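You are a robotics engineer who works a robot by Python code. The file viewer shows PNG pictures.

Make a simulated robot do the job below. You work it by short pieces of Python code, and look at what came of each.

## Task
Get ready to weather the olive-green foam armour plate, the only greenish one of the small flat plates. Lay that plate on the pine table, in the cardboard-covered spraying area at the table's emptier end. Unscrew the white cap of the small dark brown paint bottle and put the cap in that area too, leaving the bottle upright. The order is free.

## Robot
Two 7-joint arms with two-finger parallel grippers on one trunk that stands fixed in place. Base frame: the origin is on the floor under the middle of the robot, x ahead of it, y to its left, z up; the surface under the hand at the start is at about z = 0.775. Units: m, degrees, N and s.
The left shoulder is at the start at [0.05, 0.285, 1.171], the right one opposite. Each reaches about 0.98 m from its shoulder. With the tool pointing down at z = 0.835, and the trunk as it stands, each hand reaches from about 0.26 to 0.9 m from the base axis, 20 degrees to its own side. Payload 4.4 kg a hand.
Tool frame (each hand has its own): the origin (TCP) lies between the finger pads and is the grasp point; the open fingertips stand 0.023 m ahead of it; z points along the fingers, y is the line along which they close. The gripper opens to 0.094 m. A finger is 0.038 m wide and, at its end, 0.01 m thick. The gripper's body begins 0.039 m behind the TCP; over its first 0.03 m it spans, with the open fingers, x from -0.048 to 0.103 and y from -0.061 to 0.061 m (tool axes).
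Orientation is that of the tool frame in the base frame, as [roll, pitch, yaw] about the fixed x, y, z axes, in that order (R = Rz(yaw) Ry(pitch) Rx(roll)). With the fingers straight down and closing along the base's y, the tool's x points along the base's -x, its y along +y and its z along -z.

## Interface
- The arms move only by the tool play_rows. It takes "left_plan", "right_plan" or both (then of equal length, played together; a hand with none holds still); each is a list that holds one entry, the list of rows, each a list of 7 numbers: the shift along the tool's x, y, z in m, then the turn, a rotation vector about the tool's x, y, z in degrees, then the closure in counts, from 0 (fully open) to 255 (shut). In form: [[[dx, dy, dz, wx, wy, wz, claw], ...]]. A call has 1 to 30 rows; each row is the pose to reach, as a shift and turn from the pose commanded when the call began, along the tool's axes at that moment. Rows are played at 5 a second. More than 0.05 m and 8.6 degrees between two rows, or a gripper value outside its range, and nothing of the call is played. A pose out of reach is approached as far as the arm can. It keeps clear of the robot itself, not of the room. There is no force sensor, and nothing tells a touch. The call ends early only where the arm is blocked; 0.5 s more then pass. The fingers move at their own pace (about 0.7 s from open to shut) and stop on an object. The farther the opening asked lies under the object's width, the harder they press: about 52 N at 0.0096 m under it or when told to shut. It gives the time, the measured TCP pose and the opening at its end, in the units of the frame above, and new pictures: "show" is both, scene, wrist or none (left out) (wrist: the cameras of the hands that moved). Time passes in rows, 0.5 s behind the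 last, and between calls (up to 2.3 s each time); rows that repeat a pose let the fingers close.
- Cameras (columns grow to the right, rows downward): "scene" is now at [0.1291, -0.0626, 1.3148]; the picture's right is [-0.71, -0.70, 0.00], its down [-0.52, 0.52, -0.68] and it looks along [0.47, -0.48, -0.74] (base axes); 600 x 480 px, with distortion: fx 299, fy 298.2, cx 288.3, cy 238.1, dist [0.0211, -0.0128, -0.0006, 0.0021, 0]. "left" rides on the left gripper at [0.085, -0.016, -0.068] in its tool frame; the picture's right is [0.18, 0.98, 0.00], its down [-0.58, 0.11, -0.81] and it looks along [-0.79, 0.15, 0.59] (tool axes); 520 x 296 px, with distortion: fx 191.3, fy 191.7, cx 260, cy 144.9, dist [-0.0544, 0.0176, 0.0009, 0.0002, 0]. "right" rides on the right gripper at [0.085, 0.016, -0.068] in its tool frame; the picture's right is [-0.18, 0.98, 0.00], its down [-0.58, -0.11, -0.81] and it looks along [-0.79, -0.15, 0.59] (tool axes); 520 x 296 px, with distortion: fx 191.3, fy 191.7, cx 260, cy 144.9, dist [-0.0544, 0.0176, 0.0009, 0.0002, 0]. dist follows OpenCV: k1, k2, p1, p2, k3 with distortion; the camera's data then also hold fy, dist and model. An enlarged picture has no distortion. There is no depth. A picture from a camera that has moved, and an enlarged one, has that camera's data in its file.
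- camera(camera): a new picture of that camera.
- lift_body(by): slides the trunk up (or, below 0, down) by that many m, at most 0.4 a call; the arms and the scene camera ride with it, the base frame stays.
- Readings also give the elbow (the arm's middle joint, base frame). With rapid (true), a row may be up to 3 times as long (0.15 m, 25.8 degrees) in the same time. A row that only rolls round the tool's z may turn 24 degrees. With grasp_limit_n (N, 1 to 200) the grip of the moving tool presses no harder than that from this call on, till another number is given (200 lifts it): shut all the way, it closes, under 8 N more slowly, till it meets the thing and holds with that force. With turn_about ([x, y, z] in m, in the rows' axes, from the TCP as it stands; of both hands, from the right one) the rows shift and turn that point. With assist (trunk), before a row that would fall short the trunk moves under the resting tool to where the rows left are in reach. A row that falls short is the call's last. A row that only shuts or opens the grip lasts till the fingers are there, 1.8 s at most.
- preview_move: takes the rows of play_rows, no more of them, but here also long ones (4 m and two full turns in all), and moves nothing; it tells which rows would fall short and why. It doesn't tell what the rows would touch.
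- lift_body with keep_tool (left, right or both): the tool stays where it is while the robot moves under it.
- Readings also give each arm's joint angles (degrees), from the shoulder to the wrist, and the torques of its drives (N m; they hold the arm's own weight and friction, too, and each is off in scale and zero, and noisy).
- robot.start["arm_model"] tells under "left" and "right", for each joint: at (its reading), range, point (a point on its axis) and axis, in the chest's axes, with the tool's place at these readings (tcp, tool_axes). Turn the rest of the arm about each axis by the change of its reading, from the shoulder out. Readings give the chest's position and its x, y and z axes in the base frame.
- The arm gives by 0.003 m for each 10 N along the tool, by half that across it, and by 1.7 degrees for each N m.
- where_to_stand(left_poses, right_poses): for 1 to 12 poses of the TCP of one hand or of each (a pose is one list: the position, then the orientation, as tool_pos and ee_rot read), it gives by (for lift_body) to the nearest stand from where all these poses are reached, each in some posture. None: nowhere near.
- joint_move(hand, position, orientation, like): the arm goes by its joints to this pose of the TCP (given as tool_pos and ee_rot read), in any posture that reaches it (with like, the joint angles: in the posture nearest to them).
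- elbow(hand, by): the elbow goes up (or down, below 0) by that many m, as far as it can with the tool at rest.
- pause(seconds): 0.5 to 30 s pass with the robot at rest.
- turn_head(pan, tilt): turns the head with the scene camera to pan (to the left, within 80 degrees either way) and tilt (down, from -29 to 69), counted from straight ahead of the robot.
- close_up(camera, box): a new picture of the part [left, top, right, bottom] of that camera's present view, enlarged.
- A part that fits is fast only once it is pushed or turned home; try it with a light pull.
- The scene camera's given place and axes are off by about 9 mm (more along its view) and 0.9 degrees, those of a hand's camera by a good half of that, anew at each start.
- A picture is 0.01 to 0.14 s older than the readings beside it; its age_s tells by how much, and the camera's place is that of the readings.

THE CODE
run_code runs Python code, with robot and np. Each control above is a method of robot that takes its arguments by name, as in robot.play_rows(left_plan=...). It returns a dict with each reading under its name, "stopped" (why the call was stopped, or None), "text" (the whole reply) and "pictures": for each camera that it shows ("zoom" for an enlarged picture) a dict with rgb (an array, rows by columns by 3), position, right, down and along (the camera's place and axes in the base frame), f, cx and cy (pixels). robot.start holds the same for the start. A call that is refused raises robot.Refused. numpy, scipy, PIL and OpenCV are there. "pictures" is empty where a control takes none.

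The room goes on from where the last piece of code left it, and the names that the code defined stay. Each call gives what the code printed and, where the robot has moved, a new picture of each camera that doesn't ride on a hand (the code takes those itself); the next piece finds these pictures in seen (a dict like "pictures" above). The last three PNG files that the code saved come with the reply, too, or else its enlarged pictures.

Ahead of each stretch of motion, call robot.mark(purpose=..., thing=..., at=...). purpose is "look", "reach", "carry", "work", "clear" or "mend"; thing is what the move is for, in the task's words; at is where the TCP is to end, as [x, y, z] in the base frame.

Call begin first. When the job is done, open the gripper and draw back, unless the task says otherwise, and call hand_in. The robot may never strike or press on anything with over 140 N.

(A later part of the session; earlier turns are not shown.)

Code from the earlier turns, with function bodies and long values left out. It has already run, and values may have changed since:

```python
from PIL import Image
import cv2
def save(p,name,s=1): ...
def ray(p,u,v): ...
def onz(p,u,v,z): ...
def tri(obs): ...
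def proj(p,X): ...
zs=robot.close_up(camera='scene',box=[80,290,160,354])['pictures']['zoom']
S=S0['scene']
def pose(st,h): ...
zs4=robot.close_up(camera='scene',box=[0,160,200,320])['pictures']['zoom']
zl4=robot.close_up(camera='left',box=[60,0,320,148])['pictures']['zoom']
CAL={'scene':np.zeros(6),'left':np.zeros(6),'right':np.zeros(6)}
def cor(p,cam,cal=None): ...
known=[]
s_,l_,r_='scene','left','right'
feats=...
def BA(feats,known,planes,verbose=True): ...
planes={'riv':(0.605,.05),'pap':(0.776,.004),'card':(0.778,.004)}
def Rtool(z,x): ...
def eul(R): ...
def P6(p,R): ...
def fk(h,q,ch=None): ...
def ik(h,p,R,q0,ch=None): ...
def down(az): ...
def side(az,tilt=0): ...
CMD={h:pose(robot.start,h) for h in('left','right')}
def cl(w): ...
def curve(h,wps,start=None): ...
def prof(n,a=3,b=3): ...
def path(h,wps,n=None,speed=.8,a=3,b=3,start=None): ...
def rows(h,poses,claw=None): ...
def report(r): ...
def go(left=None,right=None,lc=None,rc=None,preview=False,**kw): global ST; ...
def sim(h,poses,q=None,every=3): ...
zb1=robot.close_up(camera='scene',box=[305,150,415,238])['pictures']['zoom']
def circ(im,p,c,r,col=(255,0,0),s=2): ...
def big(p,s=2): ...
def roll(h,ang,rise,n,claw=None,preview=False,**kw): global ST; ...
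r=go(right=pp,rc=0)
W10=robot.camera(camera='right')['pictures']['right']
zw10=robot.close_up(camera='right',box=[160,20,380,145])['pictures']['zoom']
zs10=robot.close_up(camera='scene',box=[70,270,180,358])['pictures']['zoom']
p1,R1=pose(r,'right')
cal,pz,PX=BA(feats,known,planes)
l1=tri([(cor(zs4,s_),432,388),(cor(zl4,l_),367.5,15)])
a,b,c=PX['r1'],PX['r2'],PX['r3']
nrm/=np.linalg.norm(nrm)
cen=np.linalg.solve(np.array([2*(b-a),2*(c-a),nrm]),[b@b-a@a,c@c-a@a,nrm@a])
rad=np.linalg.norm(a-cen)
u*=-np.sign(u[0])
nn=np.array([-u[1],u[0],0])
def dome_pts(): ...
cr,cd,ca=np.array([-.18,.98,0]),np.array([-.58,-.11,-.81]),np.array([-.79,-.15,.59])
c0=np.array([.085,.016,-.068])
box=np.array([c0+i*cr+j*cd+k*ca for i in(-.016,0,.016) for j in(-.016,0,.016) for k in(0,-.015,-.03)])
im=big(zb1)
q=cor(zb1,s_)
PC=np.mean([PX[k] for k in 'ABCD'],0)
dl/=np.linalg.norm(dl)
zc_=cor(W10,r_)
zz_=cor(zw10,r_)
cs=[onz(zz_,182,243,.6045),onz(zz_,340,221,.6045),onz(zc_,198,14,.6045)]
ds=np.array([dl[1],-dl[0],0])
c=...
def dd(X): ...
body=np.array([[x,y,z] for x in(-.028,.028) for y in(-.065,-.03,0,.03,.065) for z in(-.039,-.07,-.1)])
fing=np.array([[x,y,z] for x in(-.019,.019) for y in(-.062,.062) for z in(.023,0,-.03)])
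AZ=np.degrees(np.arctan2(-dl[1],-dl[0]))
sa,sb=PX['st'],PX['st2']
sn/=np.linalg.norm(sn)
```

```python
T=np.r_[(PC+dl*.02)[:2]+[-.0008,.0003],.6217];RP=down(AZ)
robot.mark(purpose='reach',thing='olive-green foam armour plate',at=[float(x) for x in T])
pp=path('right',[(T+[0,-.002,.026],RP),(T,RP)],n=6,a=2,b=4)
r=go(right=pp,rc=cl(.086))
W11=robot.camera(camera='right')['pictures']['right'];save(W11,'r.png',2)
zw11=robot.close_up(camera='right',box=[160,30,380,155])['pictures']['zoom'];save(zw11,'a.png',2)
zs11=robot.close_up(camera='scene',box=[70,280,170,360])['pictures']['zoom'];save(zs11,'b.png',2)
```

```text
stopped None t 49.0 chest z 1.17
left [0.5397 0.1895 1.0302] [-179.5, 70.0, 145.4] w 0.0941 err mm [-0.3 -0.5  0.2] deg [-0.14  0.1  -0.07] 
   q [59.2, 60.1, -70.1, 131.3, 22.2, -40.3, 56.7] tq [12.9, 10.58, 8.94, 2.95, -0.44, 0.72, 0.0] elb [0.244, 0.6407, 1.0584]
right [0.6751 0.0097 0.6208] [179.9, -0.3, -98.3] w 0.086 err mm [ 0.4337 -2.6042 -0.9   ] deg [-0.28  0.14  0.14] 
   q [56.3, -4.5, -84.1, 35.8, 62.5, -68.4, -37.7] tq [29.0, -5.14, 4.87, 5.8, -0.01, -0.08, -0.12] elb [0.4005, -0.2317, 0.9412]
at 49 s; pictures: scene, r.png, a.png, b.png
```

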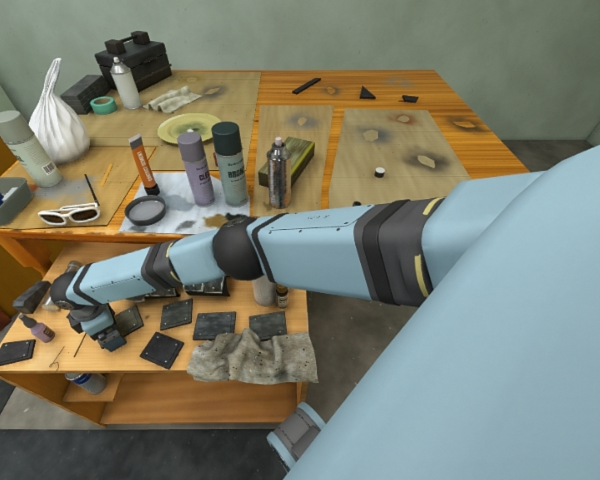

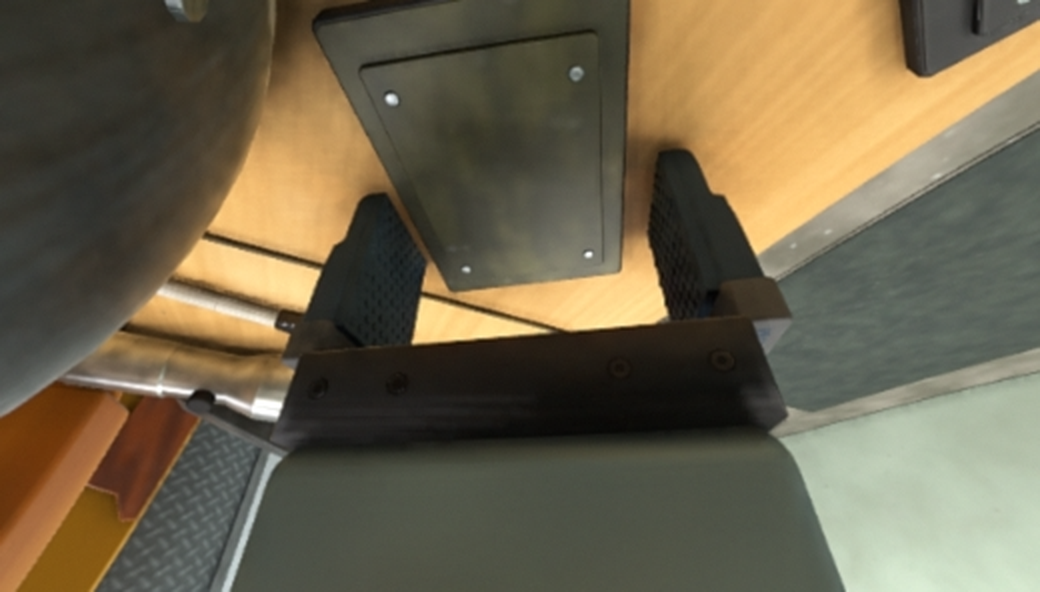

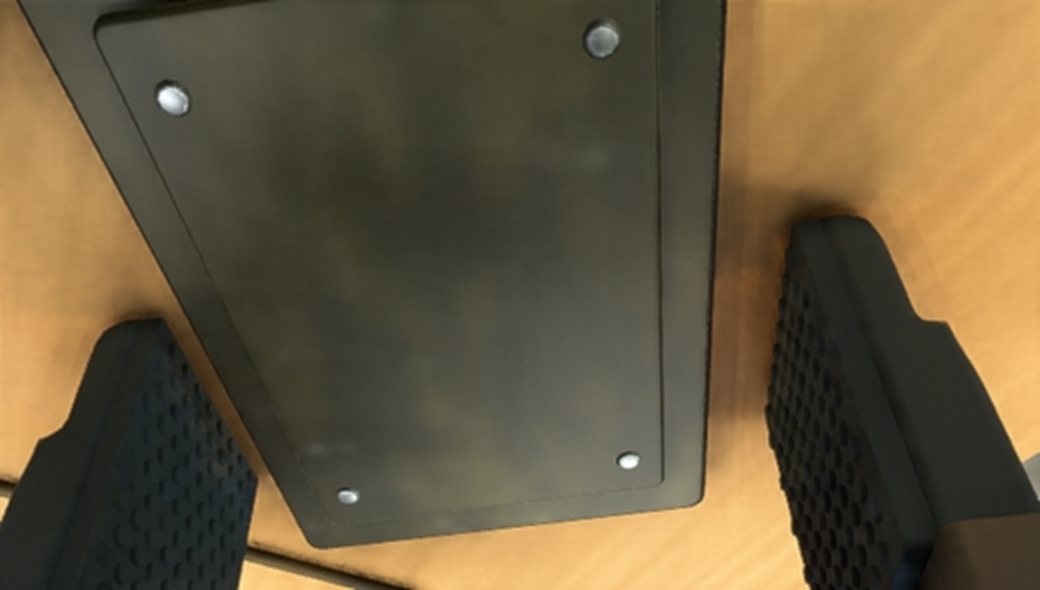

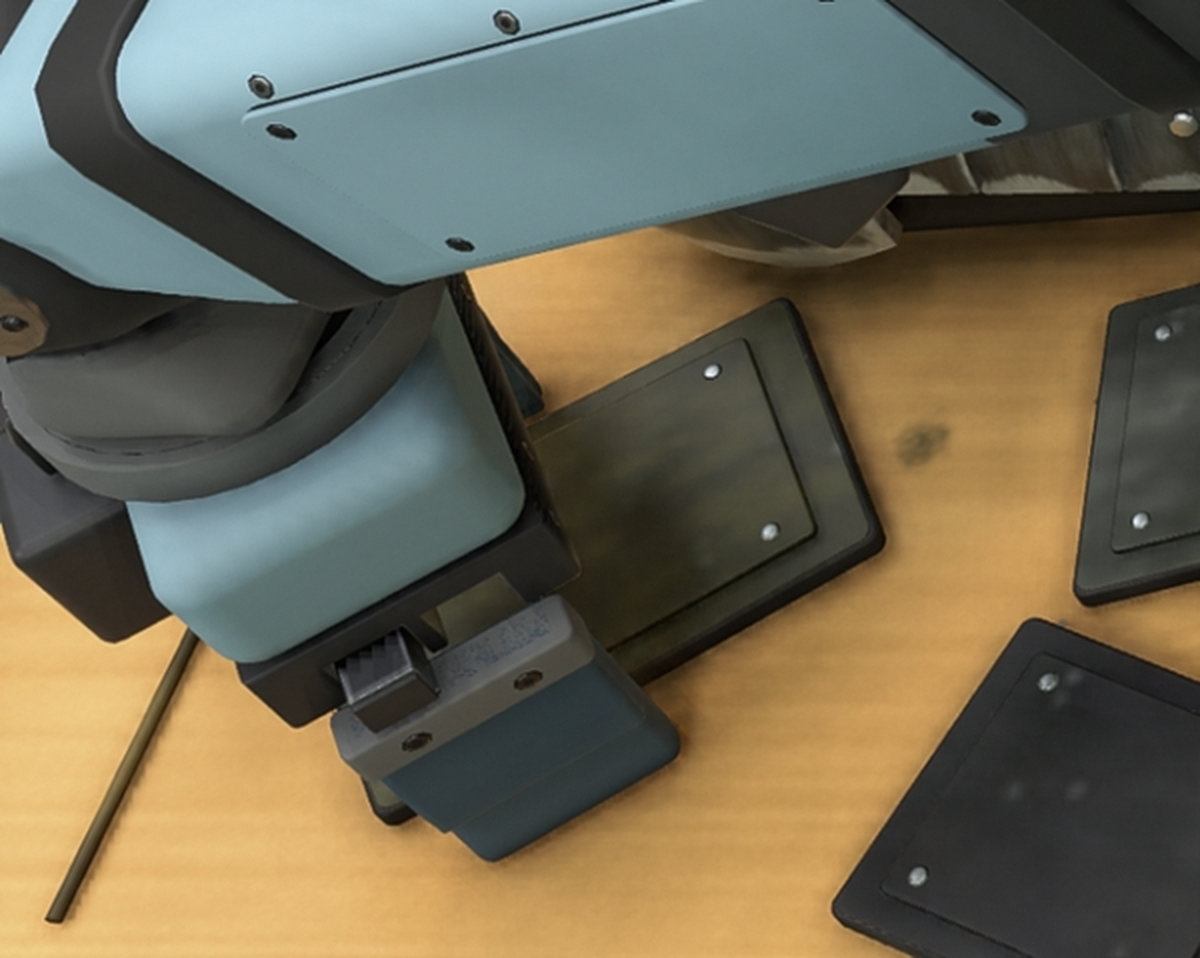

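```python
for k,(u_,v_) in dict(A=(348,496),B=(173,97),C=(602,38),D=(629,460)).items():
    feats[k][0].append((zw11,r_,u_/2,v_/2));print(k,tri([(cor(p,c),a,b) for p,c,a,b in feats[k][0] if p is zw10 or p is zw11]),PX[k])
cal,pz,PX2=BA(feats,known,planes,verbose=False);print(pz,cal['right'])
p2,R2=pose(r,'right')
for uv in[(714,250),(707,450),(150,250),(280,480)]: print(R2.T@(onz(cor(zw11,r_),uv[0]/2,uv[1]/2,.6045)-p2))
```

```text
A (array([0.7028, 0.0284, 0.601 ]), [0.0008, 0.0008]) [0.7003 0.0217 0.6072]
B (array([ 0.6943, -0.0393,  0.5938]), [0.0002, 0.0002]) [ 0.6898 -0.0445  0.607 ]
C (array([ 0.6452, -0.003 ,  0.5355]), [0.001, 0.001]) [ 0.6457 -0.036   0.607 ]
D (array([0.6535, 0.0301, 0.6051]), [0.0011, 0.0011]) [0.6544 0.0277 0.6071]
{'riv': np.float64(0.6049061455674872), 'pap': np.float64(0.7747947300887403), 'card': np.float64(0.7750548690678297), 'tab': np.float64(0.7727784795813036), 'shelf': np.float64(0.5951144592790919)} [-0.0011  0.0022 -0.01   -0.0102  0.0065 -0.0102]
[0.0206 0.0373 0.0165]
[-0.0177  0.0378  0.0163]
[ 0.0329 -0.033   0.0164]
[-0.013  -0.0327  0.0162]
at 49 s; pictures: none, as the robot has not moved
```

```python
T2=T+RP@[0,.0018,.0008]
robot.mark(purpose='reach',thing='olive-green foam armour plate',at=[float(x) for x in T2])
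r=go(right=[(T2,RP)]*4,rc=[cl(.08),255,255,255],grasp_limit_n=18)
W12=robot.camera(camera='right')['pictures']['right'];save(W12,'r.png',2)
```

```text
stopped None t 50.9 chest z 1.17
left [0.5397 0.1895 1.0302] [-179.4, 70.0, 145.4] w 0.0941 err mm [-0.3 -0.5  0.2] deg [-0.17  0.12 -0.16] 
   q [59.2, 60.1, -70.1, 131.3, 22.2, -40.3, 56.7] tq [13.03, 10.94, 9.39, 2.86, -0.48, 0.68, 0.02] elb [0.244, 0.6407, 1.0584]
right [0.6724 0.0103 0.6209] [-179.9, 0.0, -98.3] w 0.0716 err mm [-0.4858 -2.2685  0.    ] deg [-0.01 -0.1   0.14] 
   q [56.1, -4.0, -84.1, 37.1, 62.1, -68.4, -37.0] tq [28.94, -5.43, 4.91, 6.22, -0.02, 0.01, -0.11] elb [0.3973, -0.235, 0.9377]
at 51 s; pictures: scene, r.png
```

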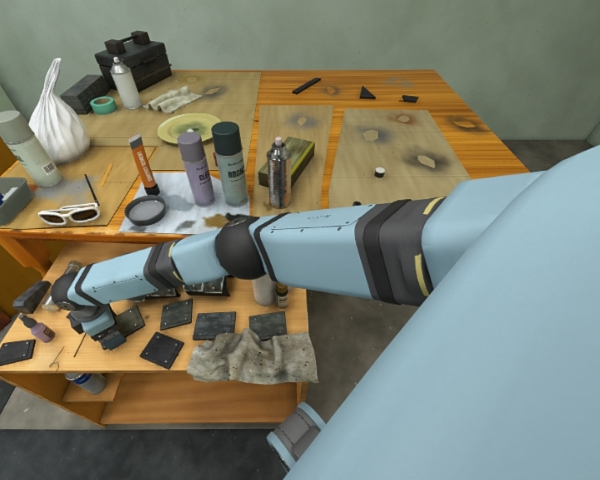

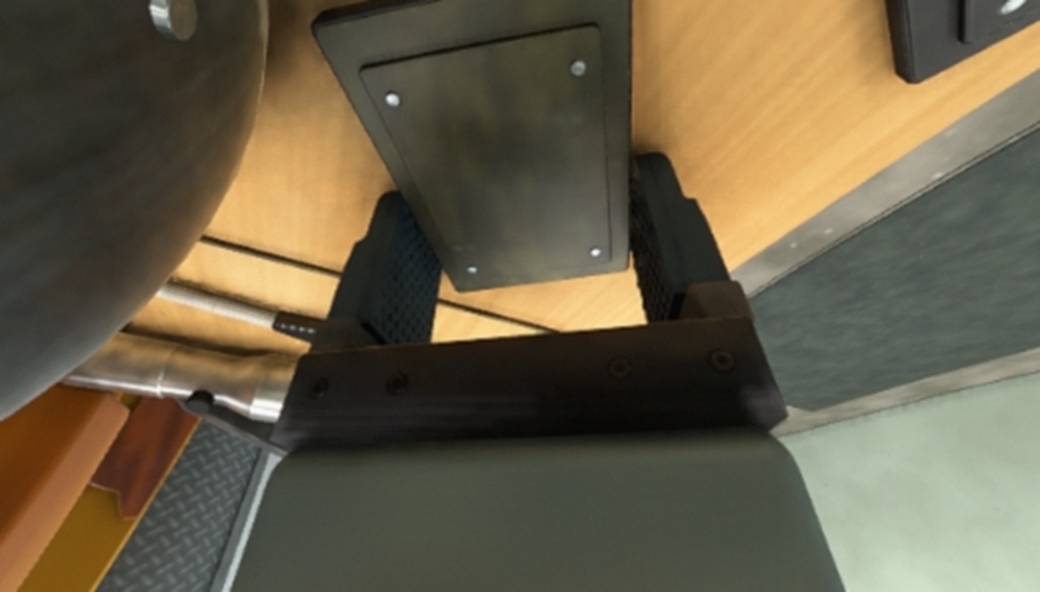

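```python
Tg=pose(r,'right')[0].copy()
plate=np.array([[x,y,.02] for x in(-.034,.071) for y in(-.036,.036)])
wp=[(T2+[-.005,.002,.009],RP),(T2+[-.03,.012,.036],RP),(np.array([.615,.015,.735]),RP)]
pp=path('right',wp,n=8,a=4,b=2)
for p,R in pp:print(p,[round(min(dd(p+R@X) for X in Q),4) for Q in(box,body,plate)])
robot.mark(purpose='carry',thing='olive-green foam armour plate',at=[.393,-.872,.802])
r=go(right=pp)
W13=robot.camera(camera='right')['pictures']['right'];save(W13,'r.png',2)
zs13=robot.close_up(camera='scene',box=[60,250,220,378])['pictures']['zoom'];save(zs13,'b.png',2)
```

```text
[0.671  0.0133 0.6247] [np.float64(0.0151), np.float64(0.0239), np.float64(0.0038)]
[0.6654 0.0157 0.6332] [np.float64(0.0241), np.float64(0.028), np.float64(0.0088)]
[0.6541 0.021  0.6443] [np.float64(0.0398), np.float64(0.038), np.float64(0.0199)]
[0.6402 0.0246 0.6616] [np.float64(0.0593), np.float64(0.0511), np.float64(0.0317)]
[0.6291 0.024  0.6837] [np.float64(0.0771), np.float64(0.0643), np.float64(0.039)]
[0.6206 0.0216 0.7067] [np.float64(0.0942), np.float64(0.0786), np.float64(0.0464)]
[0.6161 0.0174 0.7268] [np.float64(0.1077), np.float64(0.0904), np.float64(0.0529)]
[0.615 0.015 0.735] [np.float64(0.1128), np.float64(0.0951), np.float64(0.0555)]
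stopped None t 52.9 chest z 1.1706
left [0.5397 0.1895 1.03  ] [-179.4, 70.0, 145.4] w 0.0941 err mm [-0.3 -0.5  0. ] deg [-0.17  0.12 -0.16] 
   q [59.0, 60.1, -70.1, 131.2, 22.0, -40.2, 56.8] tq [13.2, 9.83, 9.57, 2.93, -0.41, 0.57, -0.01] elb [0.244, 0.6407, 1.0584]
right [0.6166 0.0112 0.7348] [-179.8, 0.0, -98.3] w 0.0716 err mm [ 1.6 -3.8 -0.2] deg [-0.03 -0.2   0.14] 
   q [61.2, 8.6, -85.3, 69.8, 63.0, -80.5, -19.3] tq [27.66, -4.18, 9.06, 5.78, 0.1, -0.07, -0.09] elb [0.4171, -0.3274, 0.9729]
at 53 s; pictures: scene, r.png, b.png
```

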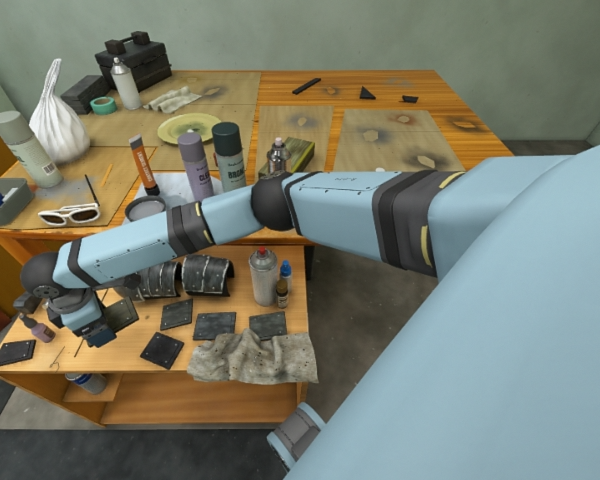

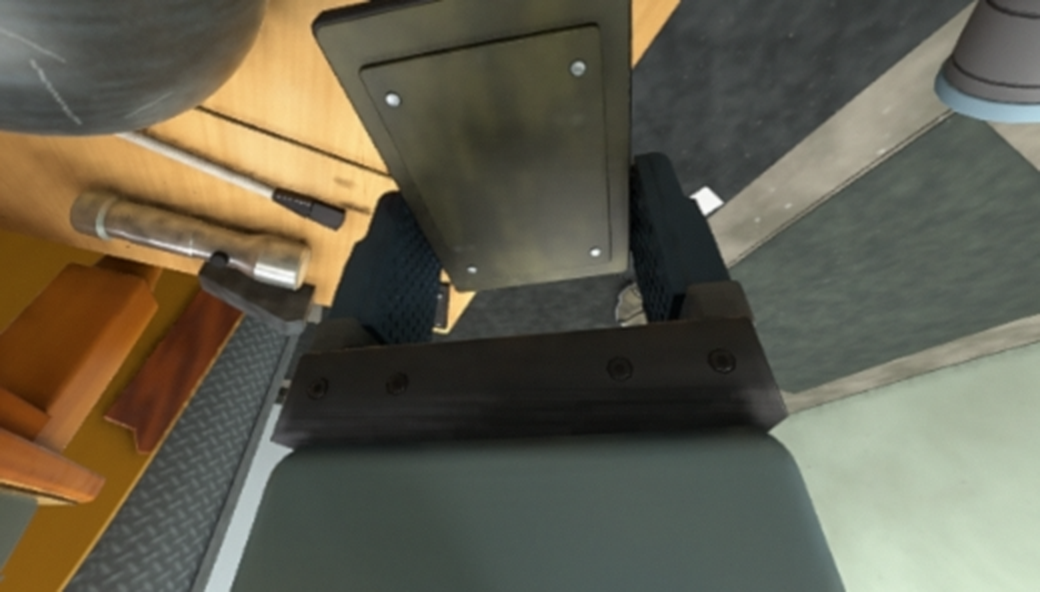

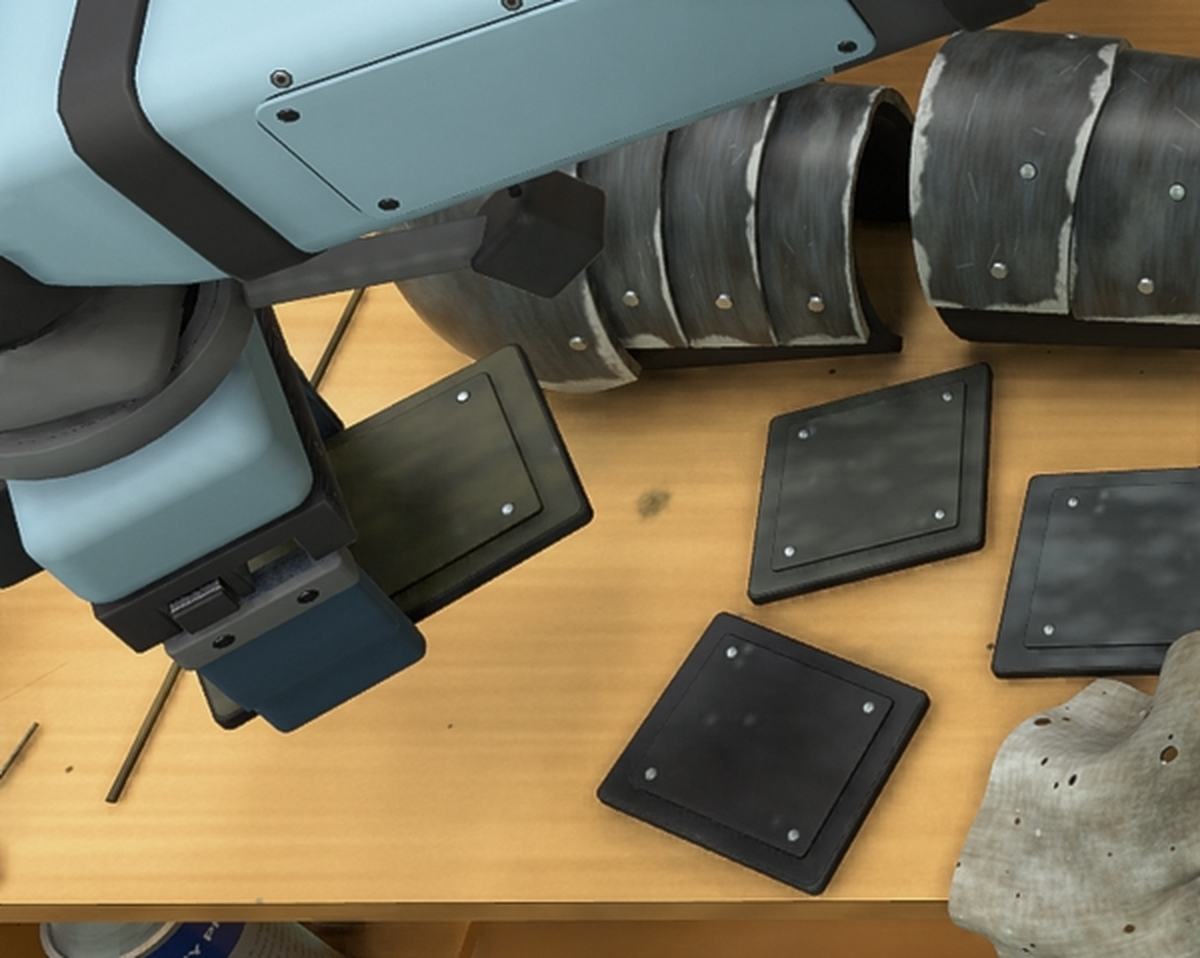

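```python
PP=np.array([.393,-.872,.8018])
wp=[(np.array([.555,-.055,.85]),RP),(np.array([.45,-.25,.945]),RP),(np.array([.38,-.52,.965]),RP),(np.array([.385,-.78,.905]),RP),(PP+[0,.004,.035],RP),(PP,RP)]
pp=path('right',wp,n=30,a=2.5,b=7)
print([round(float(np.linalg.norm(b[0]-a[0])),3) for a,b in zip(pp,pp[1:])])
sim('right',pp)
pv=go(right=pp,preview=True)
if 'every row is in reach' in pv['text']:
    robot.mark(purpose='carry',thing='olive-green foam armour plate, to the cardboard spraying area',at=[float(x) for x in PP])
    r=go(right=pp)
    W14=robot.camera(camera='right')['pictures']['right'];save(W14,'r.png',2)
    q=proj(cor(robot.camera(camera='scene')['pictures']['scene'],s_),PP-[0,0,.02]);print(q)
    zs14=robot.close_up(camera='scene',box=[int(q[0]-45),int(q[1]-40),int(q[0]+45),int(q[1]+32)])['pictures']['zoom'];save(zs14,'b.png',2)
```

```text
[0.029, 0.043, 0.043, 0.043, 0.043, 0.043, 0.043, 0.043, 0.043, 0.043, 0.043, 0.043, 0.043, 0.043, 0.043, 0.043, 0.043, 0.043, 0.043, 0.043, 0.043, 0.043, 0.041, 0.035, 0.028, 0.022, 0.016, 0.01, 0.004]
0 [0.6106 0.011  0.7453] [ 62.   9. -85.  72.  63. -82. -18.] 0.0 elb [ 0.42 -0.34  0.97]
3 [ 0.5652 -0.0411  0.8356] [ 65.  20. -82.  93.  67. -90. -11.] 0.0 elb [ 0.41 -0.41  1.01]
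6 [ 0.5065 -0.1312  0.9035] [ 67.  35. -78. 112.  72. -95.  -7.] 0.0 elb [ 0.38 -0.51  1.04]
9 [ 0.4538 -0.2399  0.9434] [ 67.  53. -75. 126.  77. -95. -11.] 0.0 elb [ 0.3  -0.61  1.07]
12 [ 0.4108 -0.3593  0.9574] [ 66.  74. -72. 132.  81. -90. -25.] 0.0 elb [ 0.17 -0.68  1.12]
15 [ 0.382  -0.4833  0.9646] [ 65.  93. -73. 129.  86. -83. -45.] 0.0 elb [ 0.05 -0.71  1.18]
18 [ 0.3807 -0.6103  0.9561] [ 64. 101. -75. 116.  89. -78. -65.] 0.0 elb [-0.  -0.7  1.2]
21 [ 0.3834 -0.7334  0.9227] [ 62. 101. -79.  99.  92. -73. -83.] 0.0 elb [ 0.  -0.7  1.2]
24 [ 0.3901 -0.8396  0.8727] [  60.   94.  -83.   78.   97.  -69. -100.] 0.0 elb [ 0.04 -0.71  1.18]
27 [ 0.393  -0.8712  0.8164] [  57.   89.  -86.   67.  102.  -63. -106.] 0.0 elb [ 0.07 -0.71  1.16]
29 [ 0.393  -0.872   0.8018] [  56.   88.  -87.   66.  103.  -61. -107.] 0.0 elb [ 0.08 -0.7   1.15]
every row is in reach
stopped None t 59.3 chest z 1.1688
left [0.5397 0.1896 1.0301] [-179.4, 70.0, 145.4] w 0.0941 err mm [-0.3 -0.4  0.1] deg [-0.17  0.12 -0.16] 
   q [60.2, 60.3, -71.1, 131.3, 21.9, -40.1, 57.4] tq [12.36, 10.13, 9.52, 2.94, -0.52, 0.65, -0.02] elb [0.2464, 0.6388, 1.0619]
right [ 0.393  -0.8736  0.8012] [-179.9, 0.0, -98.3] w 0.0715 err mm [ 0.  -1.6 -0.6] deg [-0.01 -0.1   0.14] 
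   q [51.7, 87.6, -82.4, 65.4, 102.4, -61.7, -107.1] tq [9.74, 19.15, 8.2, -0.81, 0.08, 0.05, -0.1] elb [0.0809, -0.7024, 1.1478]
[416.6746 169.2583]
at 59 s; pictures: scene, r.png, b.png
```

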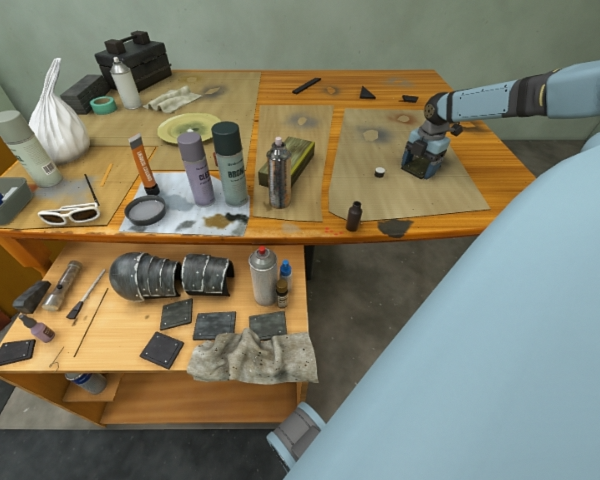

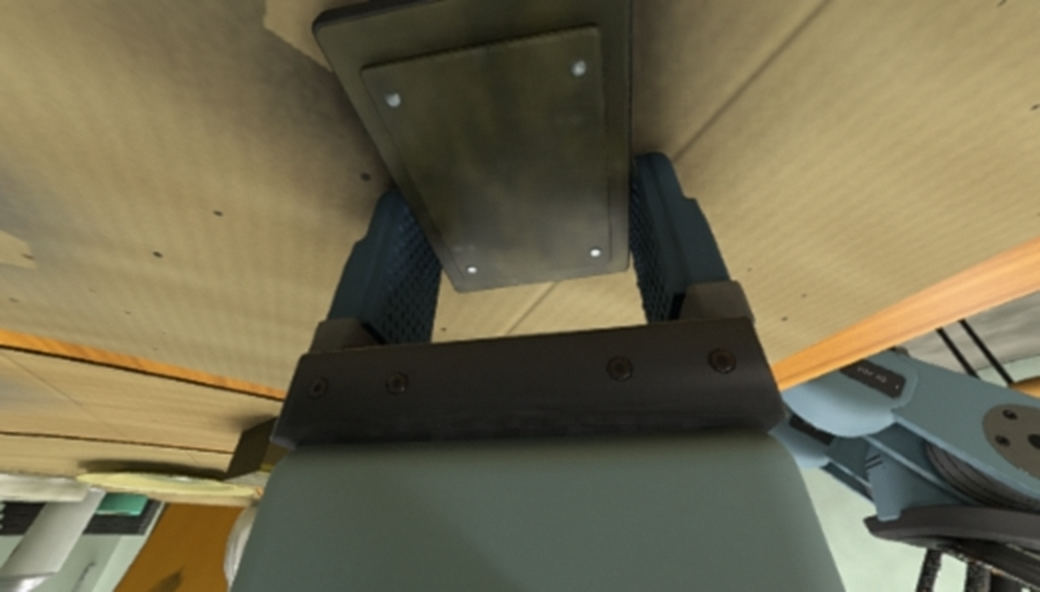

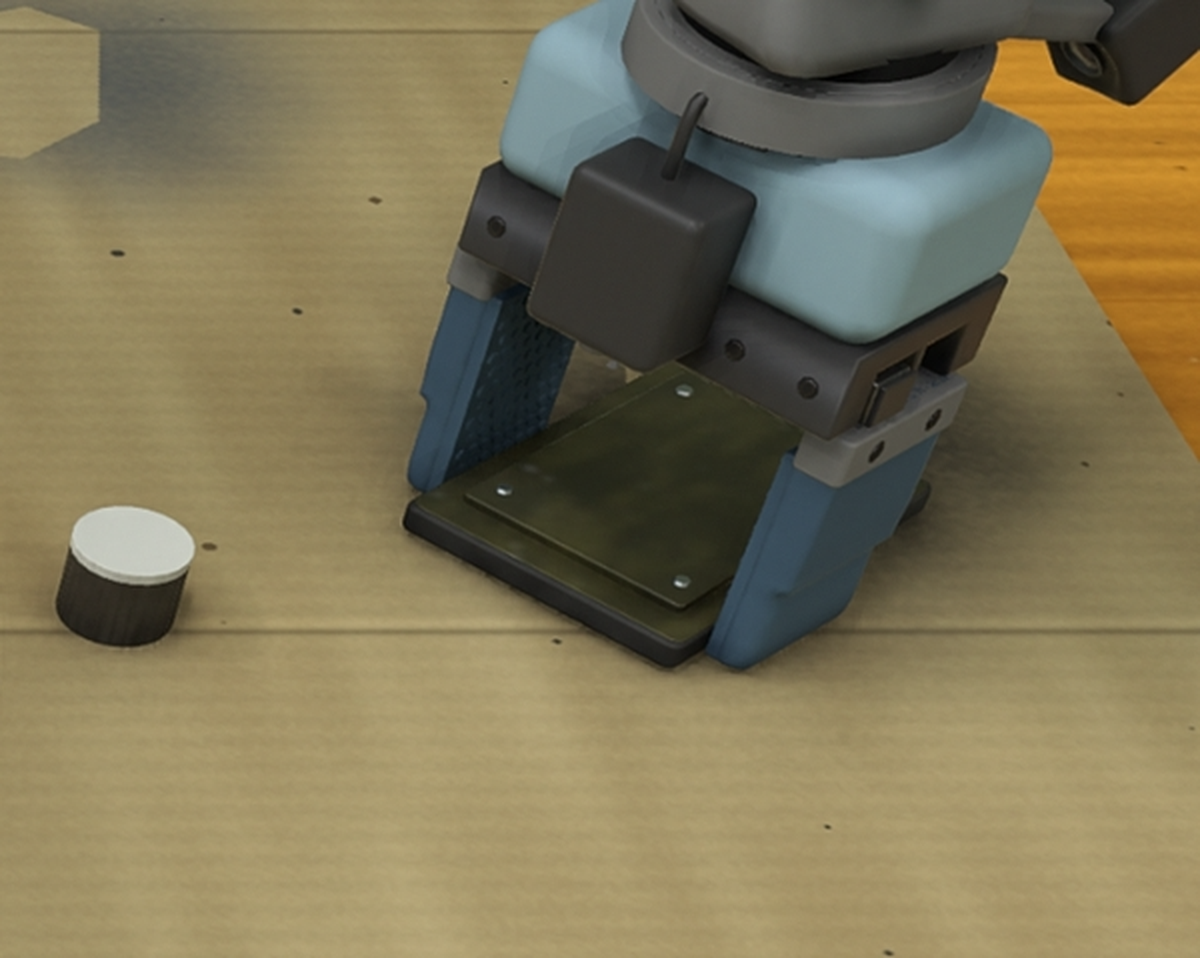

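```python
p,R=CMD['right'];pd=p-[0,0,.001]
END=np.array([.33,-.80,1.0])
robot.mark(purpose='clear',thing='olive-green foam armour plate',at=[float(x) for x in END])
up=path('right',[(pd+[0,0,.05],R),(END,R)],n=9,a=4,b=3,start=(pd,R))
r=go(right=[(pd,R)]*3+up,rc=[cl(.078),cl(.09),0]+[0]*9)
za=robot.close_up(camera='scene',box=[315,95,505,247])['pictures']['zoom'];save(za,'a.png',2)
Sf=robot.camera(camera='scene')['pictures']['scene']
save(Sf,'s.png',2)
d=np.abs(cv2.GaussianBlur(Sf['rgb'].astype(float),(5,5),0)-cv2.GaussianBlur(S['rgb'].astype(float),(5,5),0)).max(2)
Image.fromarray(np.clip(d*3,0,255).astype('uint8')).resize((1200,960)).save('d.png')
```

```text
stopped None t 62.4 chest z 1.1666
left [0.5397 0.1895 1.0301] [-179.4, 70.0, 145.4] w 0.0941 err mm [-0.3 -0.5  0.1] deg [-0.17  0.12 -0.16] 
   q [60.5, 60.3, -71.1, 131.4, 22.4, -40.3, 57.3] tq [13.06, 10.97, 9.5, 2.74, -0.41, 0.66, 0.0] elb [0.2505, 0.6381, 1.0637]
right [ 0.3296 -0.8002  0.999 ] [-179.9, 0.0, -98.3] w 0.0938 err mm [-0.4 -0.2 -1. ] deg [-0.01 -0.1   0.14] 
   q [62.9, 108.6, -73.1, 94.6, 97.6, -80.5, -95.0] tq [3.16, 11.66, 11.0, -0.11, 0.07, -0.07, -0.18] elb [-0.0518, -0.6881, 1.2251]
at 62 s; pictures: scene, a.png, s.png, d.png
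```

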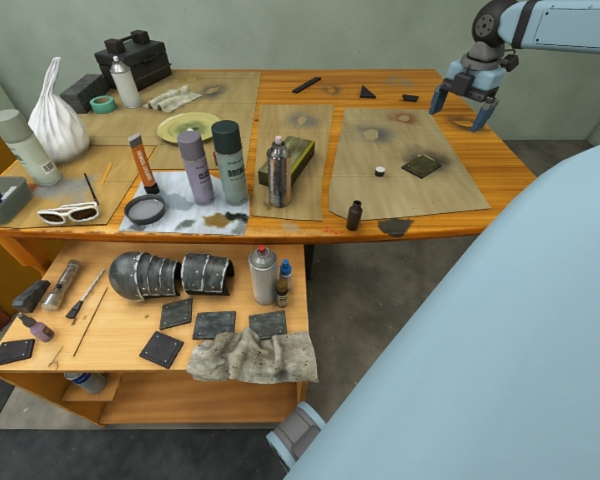

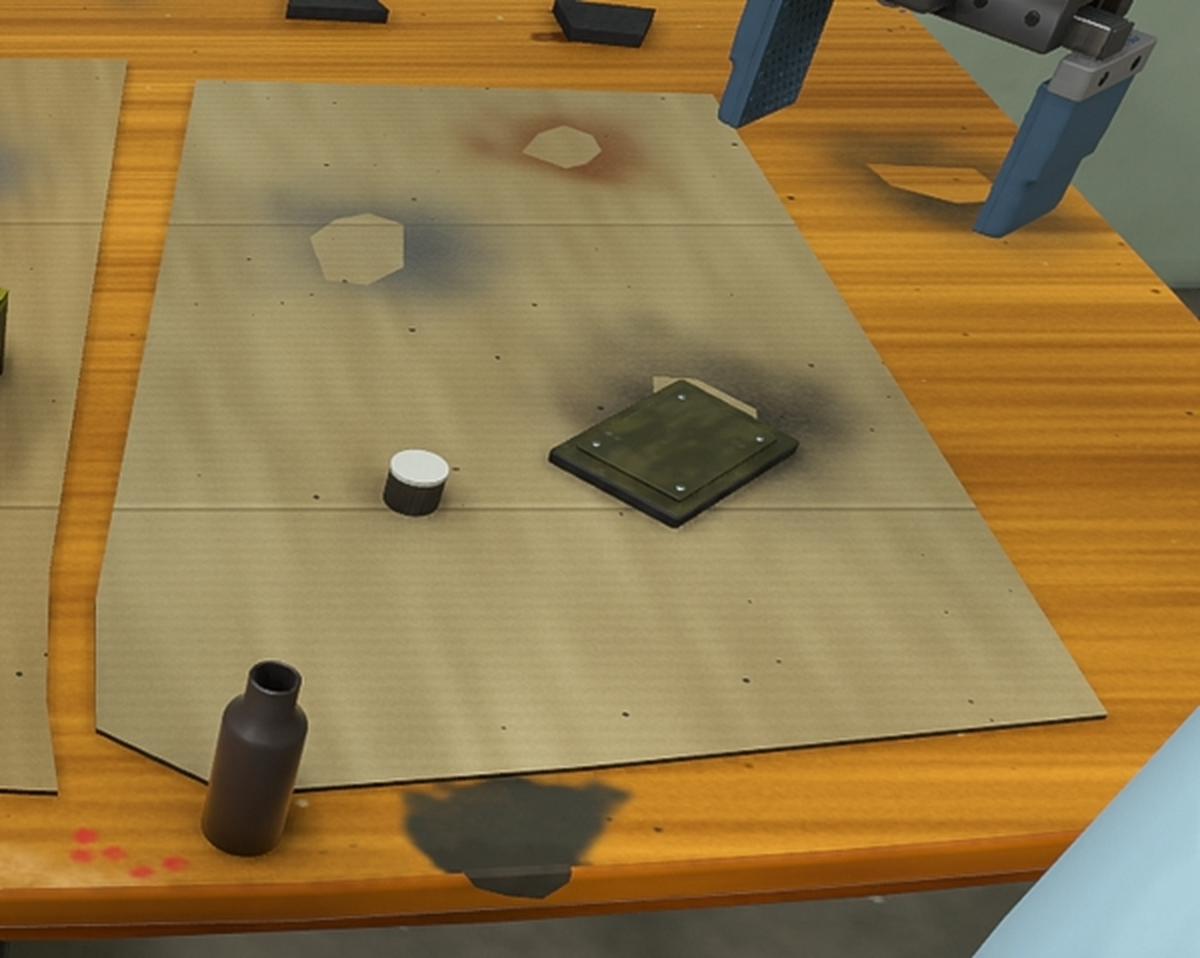

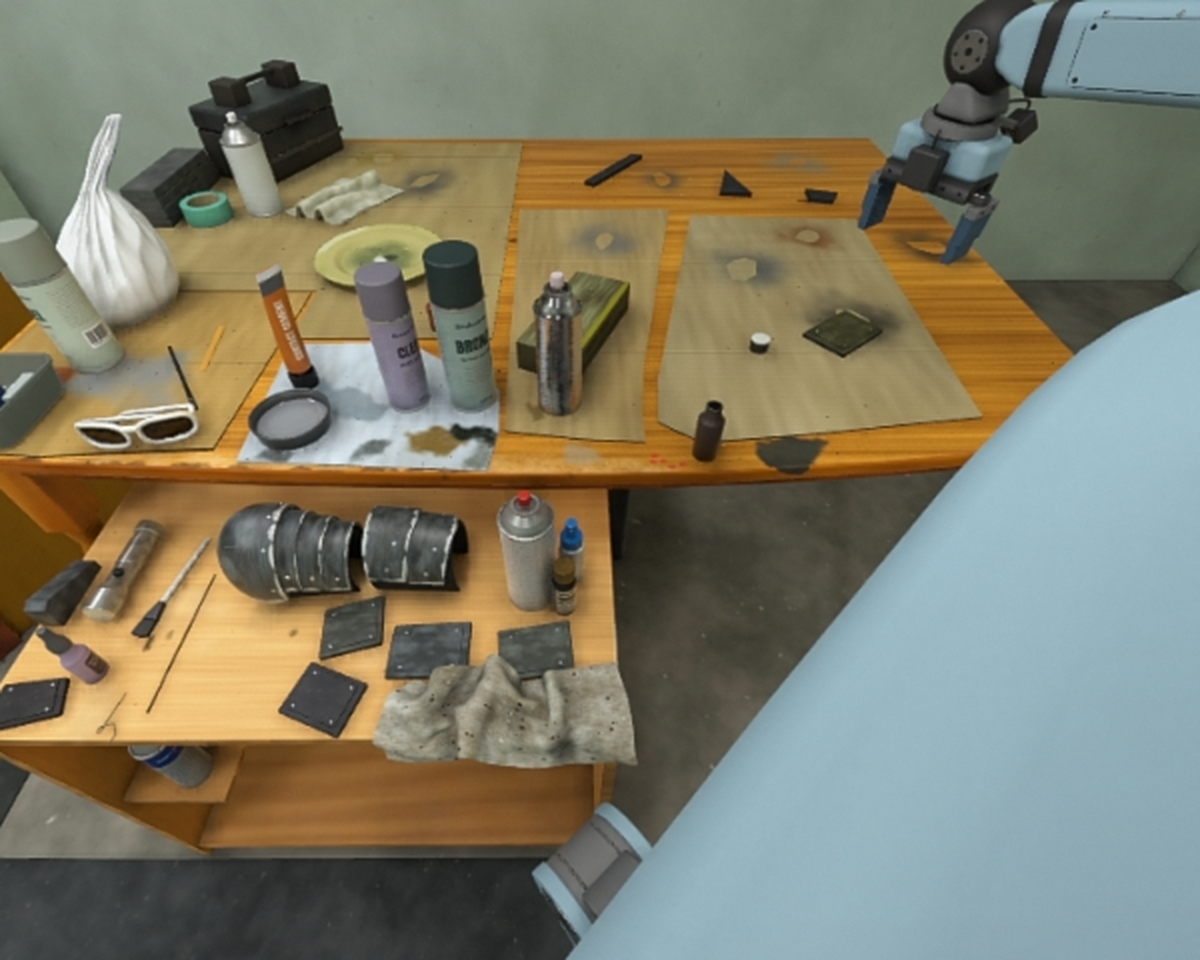

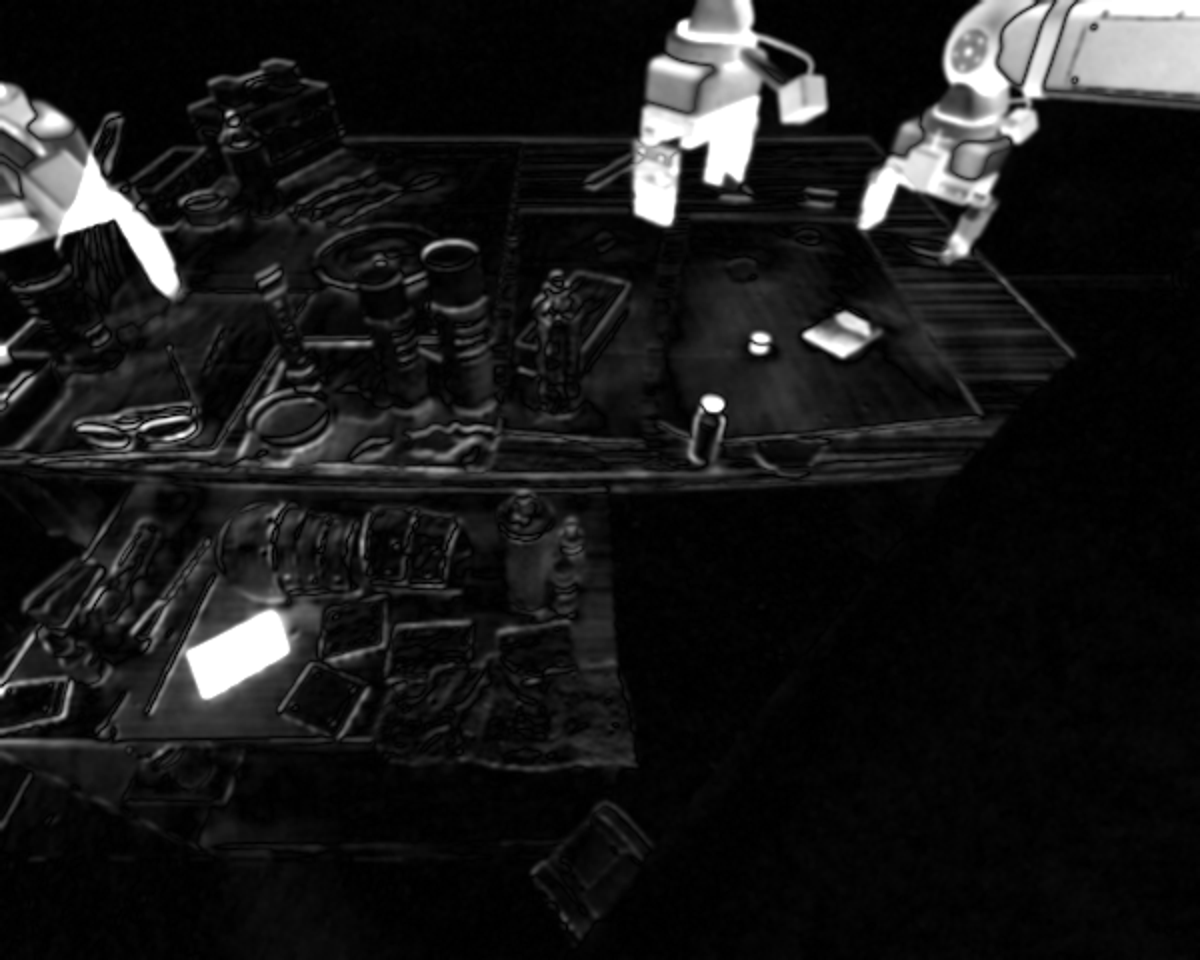

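Request:
hand_in()

```text
Handed in.
```

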